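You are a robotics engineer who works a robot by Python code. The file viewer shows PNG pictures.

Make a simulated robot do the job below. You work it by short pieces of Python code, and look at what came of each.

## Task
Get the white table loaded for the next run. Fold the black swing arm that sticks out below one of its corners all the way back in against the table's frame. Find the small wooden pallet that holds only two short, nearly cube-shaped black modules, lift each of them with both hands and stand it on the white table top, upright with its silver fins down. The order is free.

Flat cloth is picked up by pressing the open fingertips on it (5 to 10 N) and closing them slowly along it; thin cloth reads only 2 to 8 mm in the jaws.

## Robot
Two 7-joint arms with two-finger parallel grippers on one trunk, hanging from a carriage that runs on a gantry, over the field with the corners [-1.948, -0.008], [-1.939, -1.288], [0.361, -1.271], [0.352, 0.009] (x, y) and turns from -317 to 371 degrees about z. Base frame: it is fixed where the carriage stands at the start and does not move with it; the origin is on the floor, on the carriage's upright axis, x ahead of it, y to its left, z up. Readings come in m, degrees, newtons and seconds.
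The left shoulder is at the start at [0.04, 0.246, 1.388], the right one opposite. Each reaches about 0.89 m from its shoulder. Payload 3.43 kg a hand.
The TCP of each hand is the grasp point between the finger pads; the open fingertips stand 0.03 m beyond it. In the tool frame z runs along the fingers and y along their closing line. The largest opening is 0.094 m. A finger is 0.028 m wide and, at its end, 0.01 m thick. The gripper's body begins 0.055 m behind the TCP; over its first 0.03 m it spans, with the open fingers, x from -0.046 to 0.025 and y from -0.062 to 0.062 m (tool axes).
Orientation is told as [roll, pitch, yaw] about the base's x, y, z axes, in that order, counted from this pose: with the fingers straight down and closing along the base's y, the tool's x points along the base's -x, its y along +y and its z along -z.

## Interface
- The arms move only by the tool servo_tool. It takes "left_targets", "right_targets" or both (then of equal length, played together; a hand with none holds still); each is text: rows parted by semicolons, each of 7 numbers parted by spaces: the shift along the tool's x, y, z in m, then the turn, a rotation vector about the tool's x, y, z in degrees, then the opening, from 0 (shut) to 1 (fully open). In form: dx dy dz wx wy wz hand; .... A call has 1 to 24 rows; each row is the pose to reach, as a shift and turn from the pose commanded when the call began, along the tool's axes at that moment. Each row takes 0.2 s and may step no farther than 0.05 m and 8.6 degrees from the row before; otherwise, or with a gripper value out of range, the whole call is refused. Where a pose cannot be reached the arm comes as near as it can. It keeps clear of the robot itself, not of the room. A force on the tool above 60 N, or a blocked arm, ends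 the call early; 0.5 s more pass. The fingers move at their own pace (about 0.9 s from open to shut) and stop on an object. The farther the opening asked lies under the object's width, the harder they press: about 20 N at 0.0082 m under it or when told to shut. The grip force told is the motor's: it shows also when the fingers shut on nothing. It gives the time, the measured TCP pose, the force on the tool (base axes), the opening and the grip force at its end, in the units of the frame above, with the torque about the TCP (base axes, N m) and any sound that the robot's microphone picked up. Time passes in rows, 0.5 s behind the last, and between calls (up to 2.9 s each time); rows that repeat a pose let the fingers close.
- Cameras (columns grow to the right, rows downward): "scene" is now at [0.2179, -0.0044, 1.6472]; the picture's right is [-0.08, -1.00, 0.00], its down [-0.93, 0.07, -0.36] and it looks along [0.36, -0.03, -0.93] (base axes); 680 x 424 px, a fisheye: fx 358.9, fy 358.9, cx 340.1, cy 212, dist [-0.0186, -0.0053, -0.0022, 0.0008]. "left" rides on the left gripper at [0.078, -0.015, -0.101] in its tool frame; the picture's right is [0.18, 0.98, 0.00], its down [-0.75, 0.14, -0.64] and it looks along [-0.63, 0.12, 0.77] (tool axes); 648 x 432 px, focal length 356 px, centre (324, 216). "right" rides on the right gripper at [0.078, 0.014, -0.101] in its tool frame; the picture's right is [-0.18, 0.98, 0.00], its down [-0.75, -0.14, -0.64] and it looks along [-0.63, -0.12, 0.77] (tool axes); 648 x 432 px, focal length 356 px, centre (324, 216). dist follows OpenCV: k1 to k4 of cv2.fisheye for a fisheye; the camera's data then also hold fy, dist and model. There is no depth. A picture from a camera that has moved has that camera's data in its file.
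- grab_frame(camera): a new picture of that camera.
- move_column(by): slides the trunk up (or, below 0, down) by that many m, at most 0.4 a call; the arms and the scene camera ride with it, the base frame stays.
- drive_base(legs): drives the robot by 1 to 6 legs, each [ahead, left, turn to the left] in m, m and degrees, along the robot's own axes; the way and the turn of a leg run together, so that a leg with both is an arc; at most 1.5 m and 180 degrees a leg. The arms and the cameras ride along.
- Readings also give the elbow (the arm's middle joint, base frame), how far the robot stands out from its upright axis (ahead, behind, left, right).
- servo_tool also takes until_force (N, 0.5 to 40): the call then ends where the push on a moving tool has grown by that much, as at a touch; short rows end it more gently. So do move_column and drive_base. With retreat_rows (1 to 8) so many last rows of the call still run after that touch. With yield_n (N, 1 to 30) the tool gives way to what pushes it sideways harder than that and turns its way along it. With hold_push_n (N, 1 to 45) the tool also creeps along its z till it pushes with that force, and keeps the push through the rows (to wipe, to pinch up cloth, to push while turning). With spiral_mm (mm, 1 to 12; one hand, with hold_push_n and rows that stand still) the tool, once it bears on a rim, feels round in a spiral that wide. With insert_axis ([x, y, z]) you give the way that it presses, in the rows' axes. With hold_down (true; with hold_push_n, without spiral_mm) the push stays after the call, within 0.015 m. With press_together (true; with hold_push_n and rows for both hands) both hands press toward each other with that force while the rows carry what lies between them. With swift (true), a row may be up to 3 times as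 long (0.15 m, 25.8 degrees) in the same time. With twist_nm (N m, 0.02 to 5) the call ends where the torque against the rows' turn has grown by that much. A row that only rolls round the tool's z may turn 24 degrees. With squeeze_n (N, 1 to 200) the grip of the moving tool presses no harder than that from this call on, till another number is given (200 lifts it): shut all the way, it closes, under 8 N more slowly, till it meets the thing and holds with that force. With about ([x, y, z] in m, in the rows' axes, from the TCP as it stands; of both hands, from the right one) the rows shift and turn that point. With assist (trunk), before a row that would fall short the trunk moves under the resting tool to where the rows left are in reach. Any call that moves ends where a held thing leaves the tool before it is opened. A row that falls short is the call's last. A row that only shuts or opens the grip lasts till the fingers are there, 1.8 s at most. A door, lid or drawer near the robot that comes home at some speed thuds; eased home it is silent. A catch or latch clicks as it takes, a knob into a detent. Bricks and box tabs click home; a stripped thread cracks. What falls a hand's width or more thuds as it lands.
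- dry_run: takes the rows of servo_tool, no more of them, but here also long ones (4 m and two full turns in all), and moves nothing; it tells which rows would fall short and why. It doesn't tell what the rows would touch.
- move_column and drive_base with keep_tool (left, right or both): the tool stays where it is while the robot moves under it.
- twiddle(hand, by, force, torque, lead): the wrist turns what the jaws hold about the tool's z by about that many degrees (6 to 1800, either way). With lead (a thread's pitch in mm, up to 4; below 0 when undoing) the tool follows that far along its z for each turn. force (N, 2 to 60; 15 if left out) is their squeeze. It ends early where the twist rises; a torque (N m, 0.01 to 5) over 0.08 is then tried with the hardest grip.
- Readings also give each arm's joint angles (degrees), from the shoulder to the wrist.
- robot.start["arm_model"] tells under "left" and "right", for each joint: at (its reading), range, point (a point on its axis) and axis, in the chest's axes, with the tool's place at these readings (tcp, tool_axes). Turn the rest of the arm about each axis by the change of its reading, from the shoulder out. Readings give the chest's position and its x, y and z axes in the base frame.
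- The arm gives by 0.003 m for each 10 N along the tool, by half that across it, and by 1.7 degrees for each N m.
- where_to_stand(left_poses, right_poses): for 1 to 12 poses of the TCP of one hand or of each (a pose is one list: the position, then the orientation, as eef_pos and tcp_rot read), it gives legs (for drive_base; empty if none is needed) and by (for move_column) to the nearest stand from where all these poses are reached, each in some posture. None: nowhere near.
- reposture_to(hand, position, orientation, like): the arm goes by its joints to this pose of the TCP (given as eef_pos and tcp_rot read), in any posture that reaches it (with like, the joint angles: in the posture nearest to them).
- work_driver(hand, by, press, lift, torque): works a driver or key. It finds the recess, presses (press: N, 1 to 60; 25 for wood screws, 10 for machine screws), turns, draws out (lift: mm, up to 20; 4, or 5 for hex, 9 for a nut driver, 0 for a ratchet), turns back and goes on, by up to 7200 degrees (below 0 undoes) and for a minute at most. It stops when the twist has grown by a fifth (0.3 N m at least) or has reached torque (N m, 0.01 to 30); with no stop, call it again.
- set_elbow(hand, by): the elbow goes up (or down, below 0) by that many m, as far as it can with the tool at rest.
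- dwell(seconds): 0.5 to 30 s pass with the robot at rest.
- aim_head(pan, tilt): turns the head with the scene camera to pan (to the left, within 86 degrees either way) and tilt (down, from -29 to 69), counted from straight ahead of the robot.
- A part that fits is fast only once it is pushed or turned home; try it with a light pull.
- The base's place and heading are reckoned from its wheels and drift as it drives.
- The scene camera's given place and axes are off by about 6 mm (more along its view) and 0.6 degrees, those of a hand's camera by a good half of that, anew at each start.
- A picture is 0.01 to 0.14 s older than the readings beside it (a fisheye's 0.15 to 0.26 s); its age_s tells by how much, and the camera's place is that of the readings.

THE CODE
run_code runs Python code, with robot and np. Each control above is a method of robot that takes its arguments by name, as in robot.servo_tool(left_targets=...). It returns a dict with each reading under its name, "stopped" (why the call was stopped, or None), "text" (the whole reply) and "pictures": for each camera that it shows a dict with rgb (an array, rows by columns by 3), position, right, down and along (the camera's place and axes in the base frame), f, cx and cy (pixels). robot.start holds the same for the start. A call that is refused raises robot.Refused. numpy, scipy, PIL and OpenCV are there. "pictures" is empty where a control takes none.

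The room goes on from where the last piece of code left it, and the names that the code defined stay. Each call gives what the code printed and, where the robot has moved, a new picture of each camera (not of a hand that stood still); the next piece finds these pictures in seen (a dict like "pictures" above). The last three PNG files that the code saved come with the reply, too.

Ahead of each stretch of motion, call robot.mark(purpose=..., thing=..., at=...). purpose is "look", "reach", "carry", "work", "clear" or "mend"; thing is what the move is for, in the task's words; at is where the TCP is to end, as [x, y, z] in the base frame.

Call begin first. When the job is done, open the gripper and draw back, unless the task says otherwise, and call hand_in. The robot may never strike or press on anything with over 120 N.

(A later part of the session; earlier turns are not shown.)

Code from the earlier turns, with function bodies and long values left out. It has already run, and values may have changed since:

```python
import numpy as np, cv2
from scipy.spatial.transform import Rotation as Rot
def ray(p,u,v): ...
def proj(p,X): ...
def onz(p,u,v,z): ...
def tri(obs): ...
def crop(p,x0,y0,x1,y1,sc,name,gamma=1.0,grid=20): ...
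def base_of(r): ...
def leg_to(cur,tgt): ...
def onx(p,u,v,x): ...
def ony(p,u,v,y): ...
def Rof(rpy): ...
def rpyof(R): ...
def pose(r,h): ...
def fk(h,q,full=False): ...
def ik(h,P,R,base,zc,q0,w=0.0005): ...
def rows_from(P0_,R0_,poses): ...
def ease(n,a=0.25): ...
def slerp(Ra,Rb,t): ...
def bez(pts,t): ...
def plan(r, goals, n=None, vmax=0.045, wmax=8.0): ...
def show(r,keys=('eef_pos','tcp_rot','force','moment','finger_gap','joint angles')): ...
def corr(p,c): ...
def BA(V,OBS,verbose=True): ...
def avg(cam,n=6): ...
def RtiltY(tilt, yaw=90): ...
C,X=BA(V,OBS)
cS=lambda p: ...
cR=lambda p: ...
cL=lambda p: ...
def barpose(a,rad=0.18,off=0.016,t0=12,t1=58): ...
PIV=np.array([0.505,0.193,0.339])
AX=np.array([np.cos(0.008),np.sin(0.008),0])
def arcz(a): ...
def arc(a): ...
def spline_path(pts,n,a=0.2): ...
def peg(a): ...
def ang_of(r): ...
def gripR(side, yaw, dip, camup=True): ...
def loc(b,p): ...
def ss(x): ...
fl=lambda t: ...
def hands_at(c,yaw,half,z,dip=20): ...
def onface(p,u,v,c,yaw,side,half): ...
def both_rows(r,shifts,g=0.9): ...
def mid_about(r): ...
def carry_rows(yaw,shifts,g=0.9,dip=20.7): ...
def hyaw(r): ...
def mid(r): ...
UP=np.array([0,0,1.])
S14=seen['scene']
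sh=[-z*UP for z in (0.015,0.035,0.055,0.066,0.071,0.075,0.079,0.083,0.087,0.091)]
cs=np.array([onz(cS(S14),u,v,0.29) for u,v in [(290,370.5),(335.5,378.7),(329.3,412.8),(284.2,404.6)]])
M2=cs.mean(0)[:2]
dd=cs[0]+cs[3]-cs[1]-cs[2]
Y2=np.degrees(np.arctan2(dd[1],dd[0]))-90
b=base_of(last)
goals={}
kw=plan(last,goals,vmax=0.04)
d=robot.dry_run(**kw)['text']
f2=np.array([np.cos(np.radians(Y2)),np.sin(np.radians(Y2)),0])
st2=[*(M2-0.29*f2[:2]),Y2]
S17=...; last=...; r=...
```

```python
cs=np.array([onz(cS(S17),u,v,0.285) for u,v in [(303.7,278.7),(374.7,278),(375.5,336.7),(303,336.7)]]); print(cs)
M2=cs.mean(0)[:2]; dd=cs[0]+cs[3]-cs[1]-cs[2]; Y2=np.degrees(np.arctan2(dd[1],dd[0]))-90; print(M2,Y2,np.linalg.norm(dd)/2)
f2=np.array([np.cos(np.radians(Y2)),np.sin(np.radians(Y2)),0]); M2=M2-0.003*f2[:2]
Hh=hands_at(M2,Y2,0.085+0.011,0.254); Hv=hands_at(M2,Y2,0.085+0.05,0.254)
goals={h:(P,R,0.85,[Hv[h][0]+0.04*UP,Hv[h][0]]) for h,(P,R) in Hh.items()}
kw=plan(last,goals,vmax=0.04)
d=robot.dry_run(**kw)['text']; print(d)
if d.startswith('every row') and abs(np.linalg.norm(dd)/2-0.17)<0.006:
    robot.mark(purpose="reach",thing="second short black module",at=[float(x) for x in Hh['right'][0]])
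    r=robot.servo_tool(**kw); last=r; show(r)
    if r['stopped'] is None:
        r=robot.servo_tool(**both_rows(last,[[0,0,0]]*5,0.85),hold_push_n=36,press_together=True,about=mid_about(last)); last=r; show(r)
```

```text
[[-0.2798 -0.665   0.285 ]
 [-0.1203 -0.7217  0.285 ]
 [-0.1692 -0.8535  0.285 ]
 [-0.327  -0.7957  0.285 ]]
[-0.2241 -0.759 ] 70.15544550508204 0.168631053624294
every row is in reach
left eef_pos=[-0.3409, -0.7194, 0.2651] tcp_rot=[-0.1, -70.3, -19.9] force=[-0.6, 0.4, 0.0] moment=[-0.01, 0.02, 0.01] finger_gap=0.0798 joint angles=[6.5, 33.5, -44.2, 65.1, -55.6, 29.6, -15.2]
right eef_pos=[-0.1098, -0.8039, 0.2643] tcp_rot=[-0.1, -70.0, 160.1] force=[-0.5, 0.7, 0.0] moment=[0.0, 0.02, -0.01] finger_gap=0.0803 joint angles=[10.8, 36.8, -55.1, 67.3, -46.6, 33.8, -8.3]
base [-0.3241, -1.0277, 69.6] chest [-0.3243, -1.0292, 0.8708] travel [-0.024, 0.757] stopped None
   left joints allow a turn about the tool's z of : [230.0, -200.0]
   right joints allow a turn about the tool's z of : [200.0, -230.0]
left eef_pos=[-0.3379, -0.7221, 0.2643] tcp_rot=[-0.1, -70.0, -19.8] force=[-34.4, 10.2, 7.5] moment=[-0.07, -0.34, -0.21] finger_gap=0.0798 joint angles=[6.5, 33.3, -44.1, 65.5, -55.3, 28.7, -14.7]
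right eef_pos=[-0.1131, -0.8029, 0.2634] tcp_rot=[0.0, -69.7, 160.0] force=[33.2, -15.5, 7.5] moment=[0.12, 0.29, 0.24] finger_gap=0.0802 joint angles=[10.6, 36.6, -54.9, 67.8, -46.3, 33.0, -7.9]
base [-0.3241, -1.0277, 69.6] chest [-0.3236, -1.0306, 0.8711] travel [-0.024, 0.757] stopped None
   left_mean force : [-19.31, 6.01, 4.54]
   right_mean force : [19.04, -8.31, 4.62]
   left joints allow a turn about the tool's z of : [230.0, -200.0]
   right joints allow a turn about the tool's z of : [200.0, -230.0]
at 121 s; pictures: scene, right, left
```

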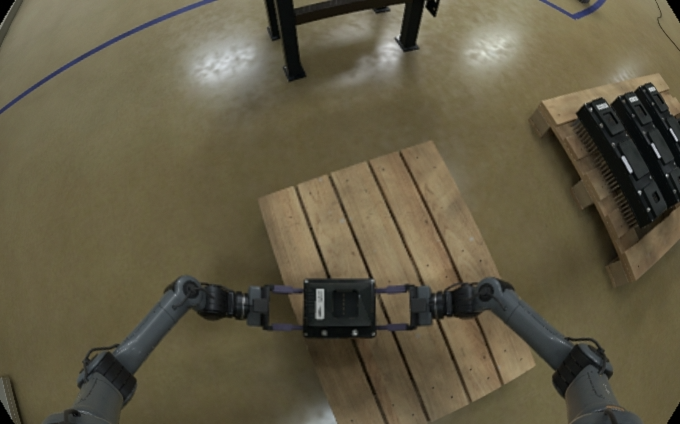

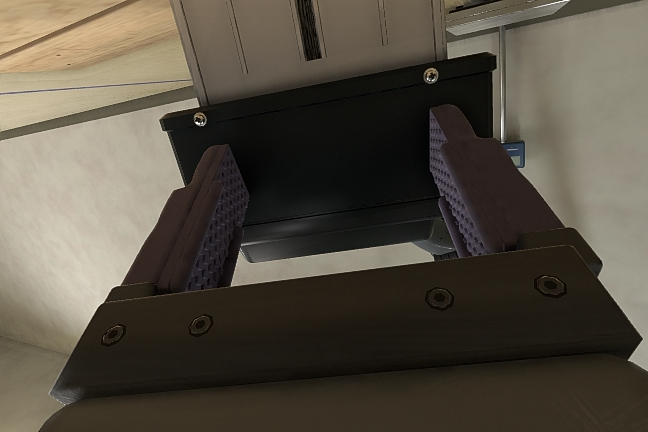

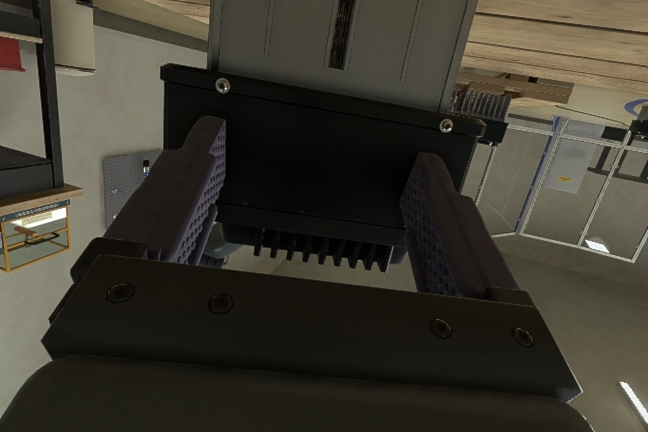

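```python
T2=np.array([0.06,0.315])
sh=[bez([np.zeros(3),0.06*UP,0.13*UP+0.02*f2,0.14*f2+0.172*UP],t) for t in ease(13,0.3)]
kw=carry_rows(hyaw(last),sh,0.85)
d=robot.dry_run(**kw)['text']; print(d)
if d.startswith('every row'):
    robot.mark(purpose="carry",thing="second short black module",at=[float(x) for x in hands_at(T2,Y2,0.092,0.741)['right'][0]])
    r=robot.servo_tool(**kw,hold_push_n=38,press_together=True,about=mid_about(last)); last=r; show(r)
    if r['stopped'] is None and -30<r['left_force'][2]+r['right_force'][2]<-10:
        r=robot.move_column(by=0.4); last=r; show(r)
    print(mid(last),hyaw(last))
```

```text
every row is in reach
left eef_pos=[-0.29, -0.5883, 0.4324] tcp_rot=[-1.0, -69.0, -18.9] force=[-36.1, 12.3, -8.9] moment=[0.01, 0.17, -0.43] finger_gap=0.0798 joint angles=[19.2, 37.7, -34.1, 82.6, -65.1, 20.8, 9.4]
right eef_pos=[-0.0648, -0.6702, 0.4321] tcp_rot=[0.9, -68.5, 159.2] force=[35.5, -12.1, -9.3] moment=[-0.08, -0.18, 0.36] finger_gap=0.0802 joint angles=[24.0, 41.5, -44.3, 84.0, -57.5, 24.8, 13.7]
base [-0.3241, -1.0277, 69.6] chest [-0.3236, -1.0301, 0.8709] travel [-0.024, 0.757] stopped None
   left joints allow a turn about the tool's z of : [230.0, -170.0]
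   right joints allow a turn about the tool's z of : [170.0, -240.0]
left eef_pos=[-0.2901, -0.5888, 0.8315] tcp_rot=[-1.0, -69.0, -18.8] force=[-36.1, 12.0, -8.8] moment=[0.04, 0.17, -0.34] finger_gap=0.0798 joint angles=[19.0, 37.6, -33.9, 82.8, -65.2, 20.6, 9.4]
right eef_pos=[-0.0648, -0.6716, 0.8321] tcp_rot=[1.0, -68.5, 159.1] force=[34.8, -12.6, -9.0] moment=[-0.09, -0.2, 0.33] finger_gap=0.0802 joint angles=[23.9, 41.6, -44.3, 84.0, -57.5, 24.9, 13.6]
base [-0.3241, -1.0277, 69.6] chest [-0.3247, -1.0308, 1.2711] travel [-0.424, 0.357] stopped None
[-0.1774 -0.6302  0.8318] 69.82111581565664
at 130 s; pictures: scene, right, left
```

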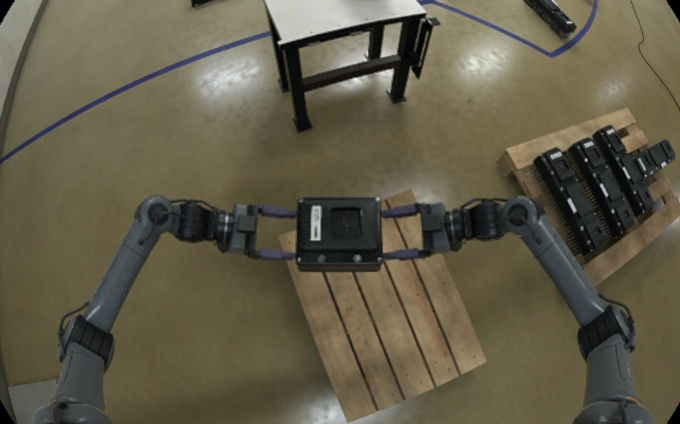

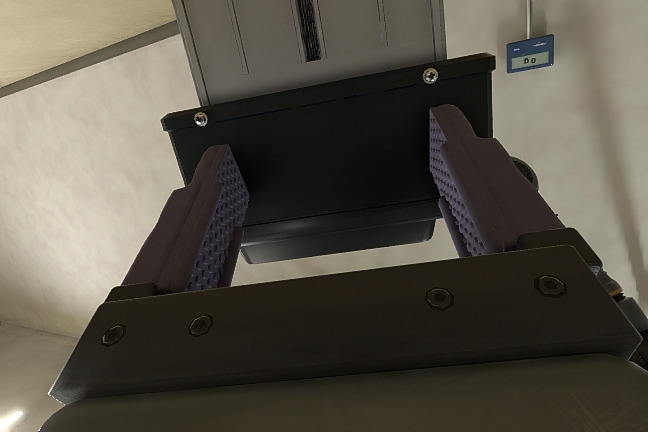

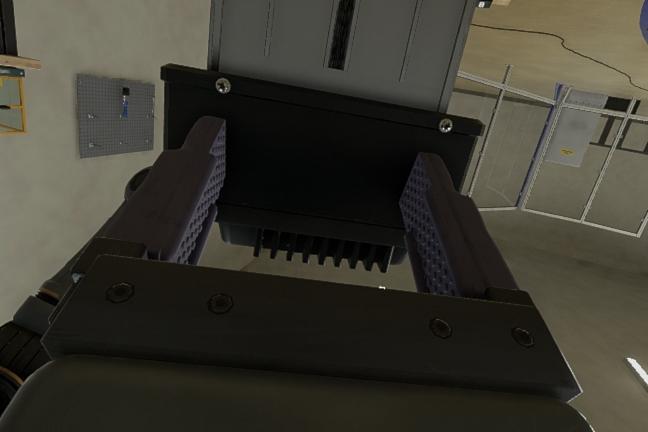

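```python
b=base_of(last); dxy=T2-mid(last)[:2]
r=robot.drive_base(legs=[leg_to(b,[b[0]+dxy[0],b[1]+dxy[1],b[2]])]); last=r; show(r); print(mid(last),hyaw(last))
S18=robot.grab_frame(camera='scene')['pictures']['scene']
print([ (n,proj(cS(S18),X[n]).round(1)) for n in ('tnr','tfr','tnl','tfl')])
crop(S18,230,90,540,320,4,'a.png',0.7,20)
```

```text
left eef_pos=[-0.0499, 0.3587, 0.8314] tcp_rot=[-1.0, -69.0, -18.9] force=[-35.7, 13.3, -7.8] moment=[0.09, 0.16, -0.28] finger_gap=0.0798 joint angles=[19.0, 37.7, -33.8, 82.9, -65.2, 20.6, 9.5]
right eef_pos=[0.1757, 0.2777, 0.8303] tcp_rot=[1.0, -68.5, 159.1] force=[35.8, -13.6, -8.9] moment=[-0.09, -0.2, 0.34] finger_gap=0.0802 joint angles=[23.9, 41.5, -44.3, 84.1, -57.5, 24.8, 13.7]
base [-0.0793, -0.0808, 69.6] chest [-0.0844, -0.0814, 1.2711] travel [-0.424, 0.357] stopped None
[0.0629 0.3182 0.8309] 70.24970225047315
[('tnr', array([502.5, 245.4])), ('tfr', array([443.5, 131.2])), ('tnl', array([292. , 332.5])), ('tfl', array([253.1, 194.9]))]
at 159 s; pictures: scene, right, left, a.png
```

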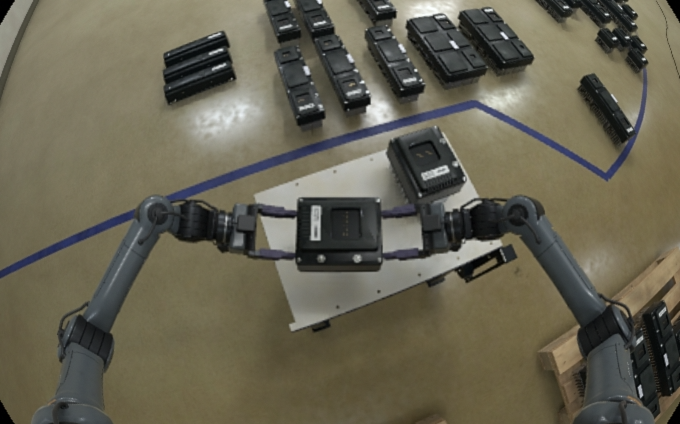

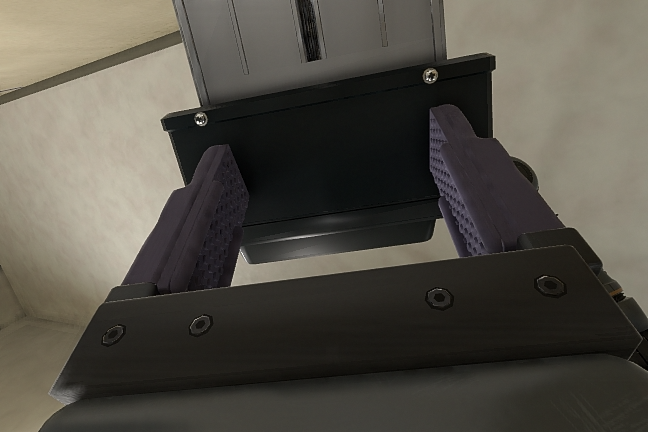

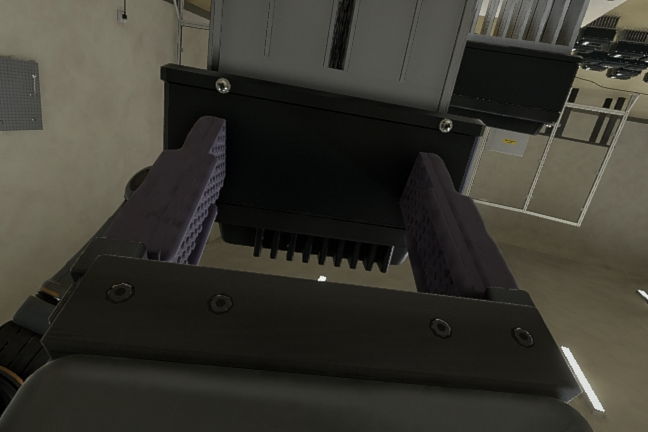

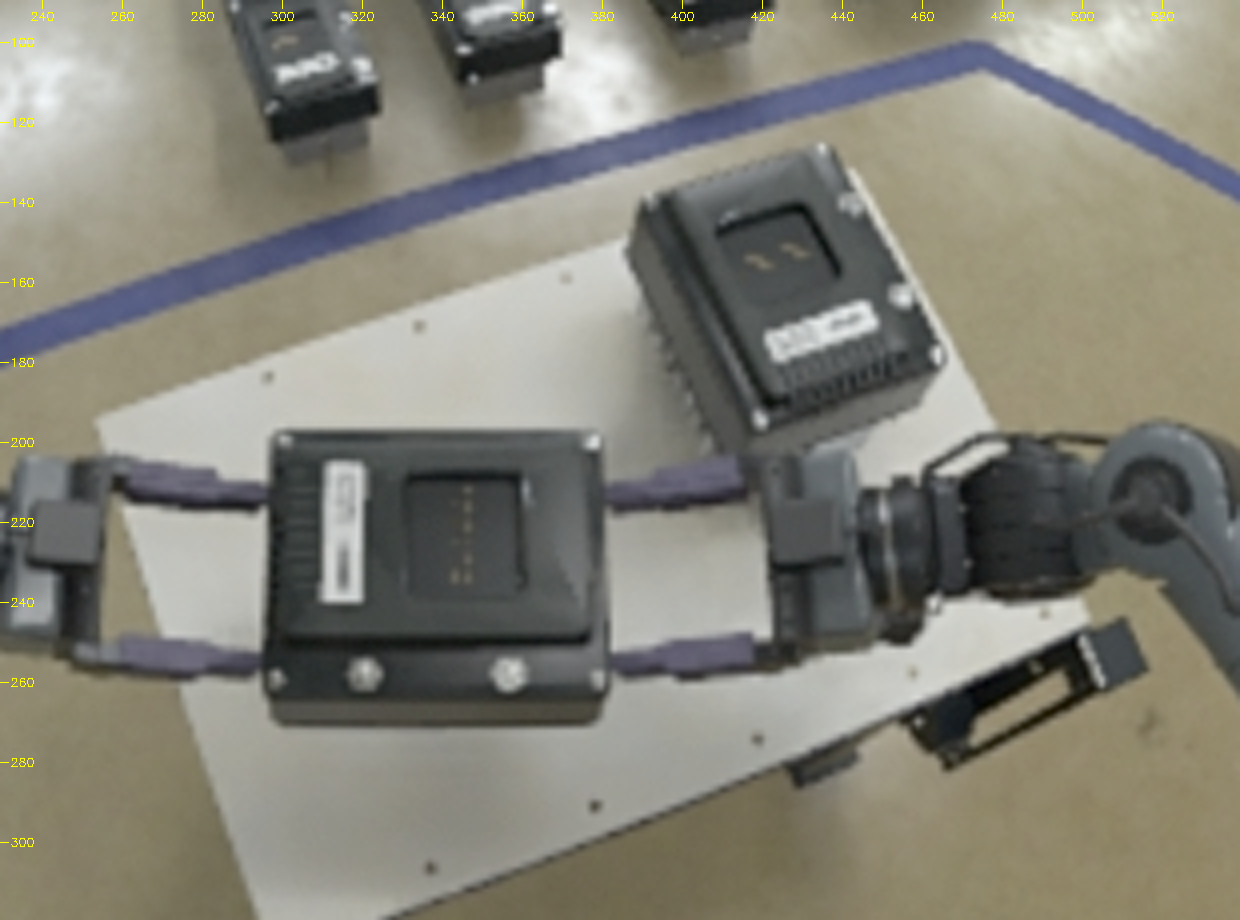

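```python
cn=onz(cS(S18),419,196.5,0.775); clr=(cn-mid(last))@f2; print(cn,clr)
if clr>0.085:
    sh=[-z*UP for z in (0.015,0.035,0.056,0.068,0.073,0.077,0.081,0.085,0.089,0.093)]
    r=robot.servo_tool(**carry_rows(hyaw(last),sh,0.85),hold_push_n=36,press_together=True,about=mid_about(last),until_force=9)
    last=r; show(r); print(mid(last))
```

```text
[0.2739 0.3527 0.775 ] 0.10404338370497707
left eef_pos=[-0.049, 0.3614, 0.7519] tcp_rot=[0.3, -69.5, -20.3] force=[-1.7, 2.4, 0.3] moment=[-0.02, -0.01, -0.06] finger_gap=0.0797 joint angles=[24.0, 31.9, -43.4, 62.4, -63.5, 27.2, -4.3]
right eef_pos=[0.1759, 0.2783, 0.7499] tcp_rot=[-0.2, -69.2, 160.2] force=[1.7, -0.1, 0.7] moment=[0.01, 0.01, 0.01] finger_gap=0.0801 joint angles=[27.4, 34.6, -53.0, 64.7, -55.9, 31.7, 1.3]
base [-0.0793, -0.0807, 69.6] chest [-0.0831, -0.0819, 1.2714] travel [-0.424, 0.357] stopped stopped in row 9 (left hand): the force on the tool changed by as much as was asked; the commanded pose now lies on the row's line, as far along as the tool got
   left joints allow a turn about the tool's z of : [240.0, -190.0]
   right joints allow a turn about the tool's z of : [190.0, -240.0]
   stopped in row 9 (left hand) : the force on the tool changed by as much as was asked; the commanded pose now lies on the row's line, as far along as the tool got
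[0.0635 0.3198 0.7509]
at 163 s; pictures: scene, right, left
```

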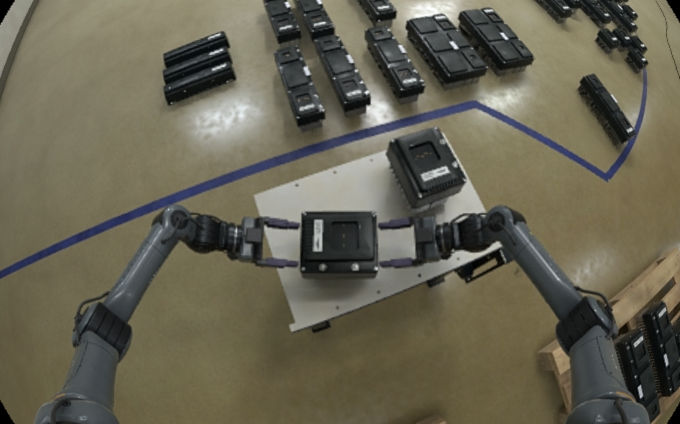

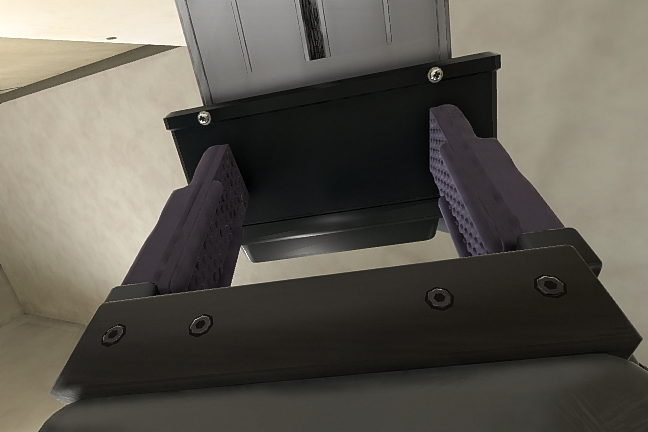

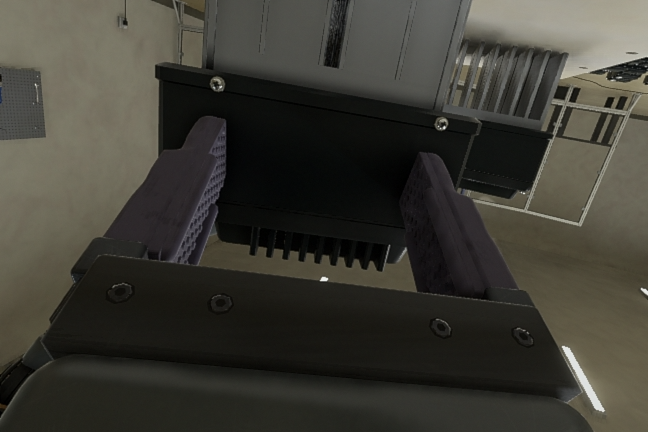

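```python
b=base_of(last); goals={}
for h,sg in (('left',1),('right',-1)):
    P,R=pose(last,h); out=loc([0,0,b[2]],[0,sg,0])
    goals[h]=(loc(b,[0.26,sg*0.22,0.90]),R,0.85,[P+0.06*out,P+0.08*out+0.04*UP])
kw=plan(last,goals,vmax=0.04)
for k in kw:
    rs=kw[k].split('; '); kw[k]='; '.join(x if i<3 else ' '.join(x.split()[:6]+['1']) for i,x in enumerate(rs))
d=robot.dry_run(**kw)['text']; print(d)
if d.startswith('every row'):
    robot.mark(purpose="clear",thing="second short black module",at=[float(x) for x in goals['right'][0]])
    r=robot.servo_tool(**kw); last=r; show(r)
    S19=avg('scene',5); crop(S19,230,100,540,345,4,'a.png',0.6,20)
    for a in (80,87,90): print(a,proj(cS(S19),PIV+Rot.from_rotvec(-AX*np.radians(a)).apply(X['hook']-PIV)))
```

```text
every row is in reach
left eef_pos=[-0.1954, 0.2377, 0.9005] tcp_rot=[0.1, -69.2, -19.8] force=[-0.5, -0.1, 1.4] moment=[-0.03, -0.02, 0.02] finger_gap=0.0941 joint angles=[-25.9, 63.5, -5.2, 118.0, -52.4, 30.6, 16.0]
right eef_pos=[0.2148, 0.087, 0.9025] tcp_rot=[0.0, -69.1, 159.9] force=[0.4, -0.9, 0.0] moment=[0.0, 0.0, -0.01] finger_gap=0.0942 joint angles=[-17.5, 76.8, -23.4, 118.8, -34.4, 35.3, 21.6]
base [-0.0793, -0.0808, 69.6] chest [-0.0843, -0.0819, 1.2711] travel [-0.424, 0.357] stopped None
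   left joints allow a turn about the tool's z of : [190.0, -160.0]
   right joints allow a turn about the tool's z of : [160.0, -190.0]
80 [514.9483 254.9316]
87 [511.1319 244.9517]
90 [509.2791 240.747 ]
at 167 s; pictures: scene, right, left, a.png
```

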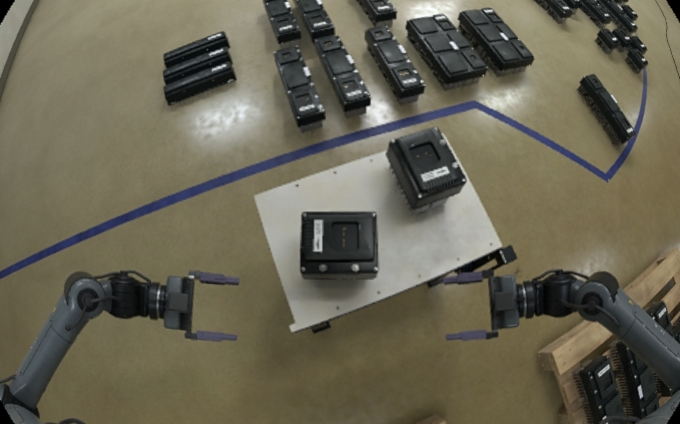

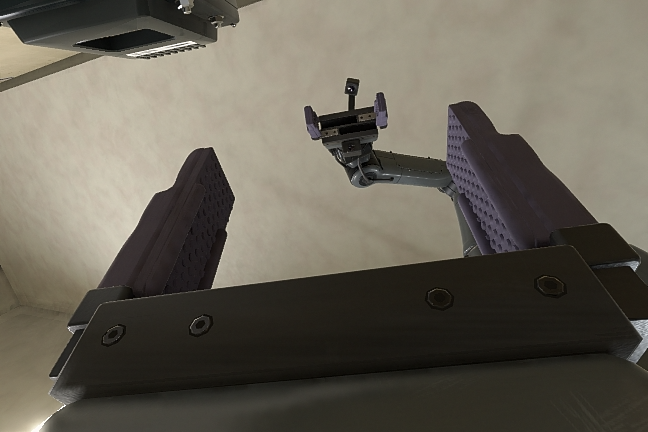

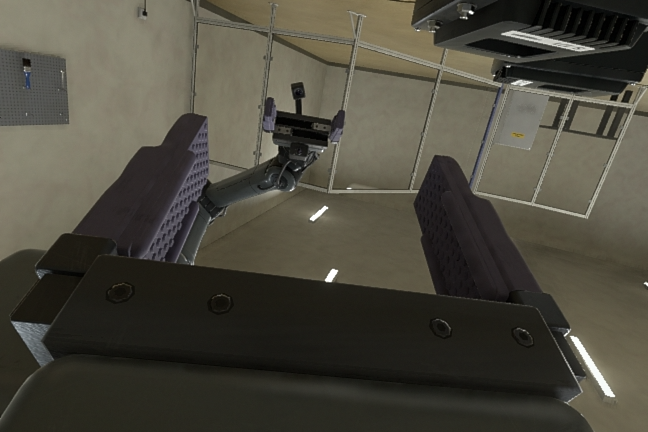

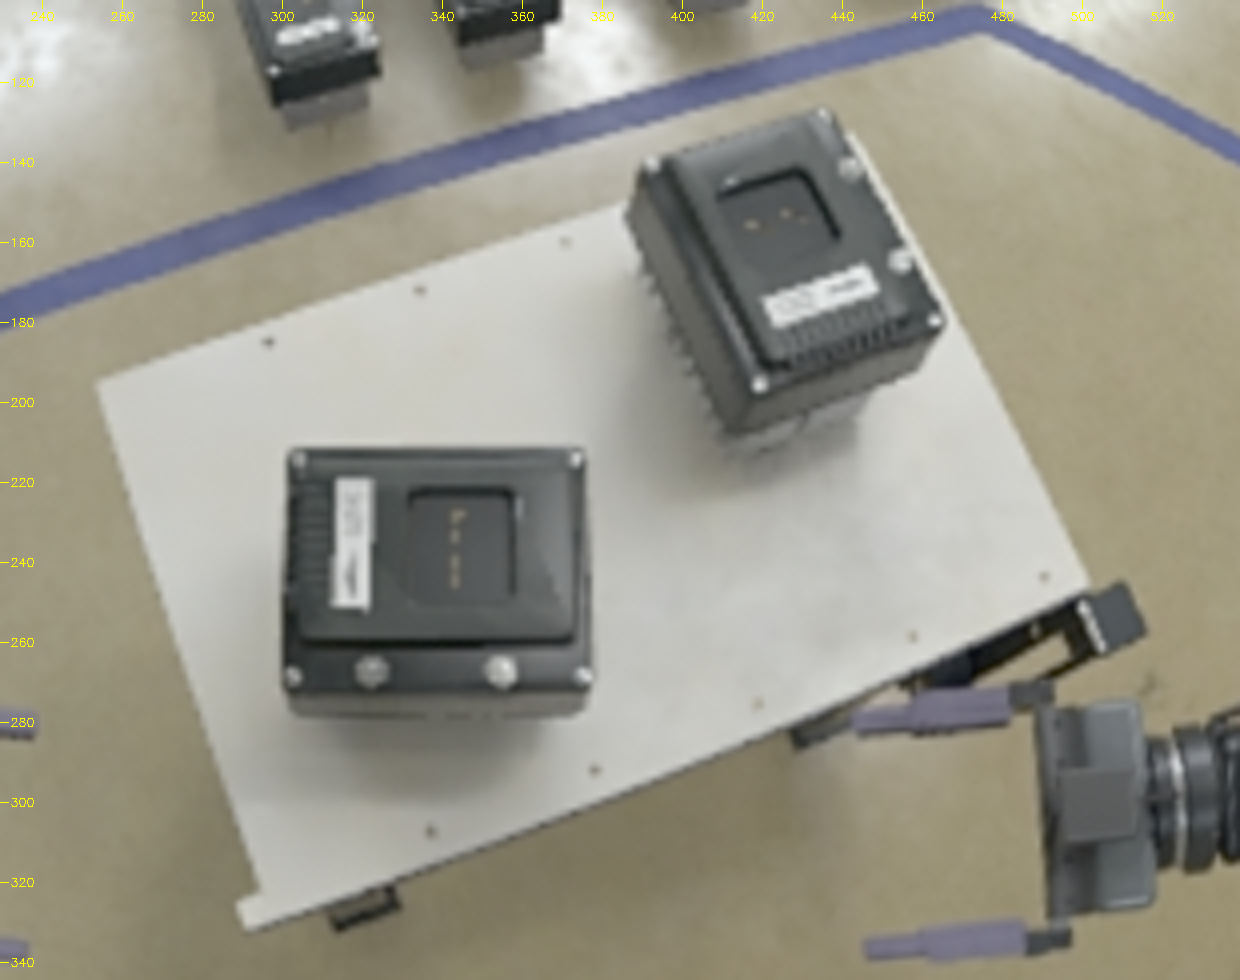

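Request:
hand_in()

```text
Handed in.
```

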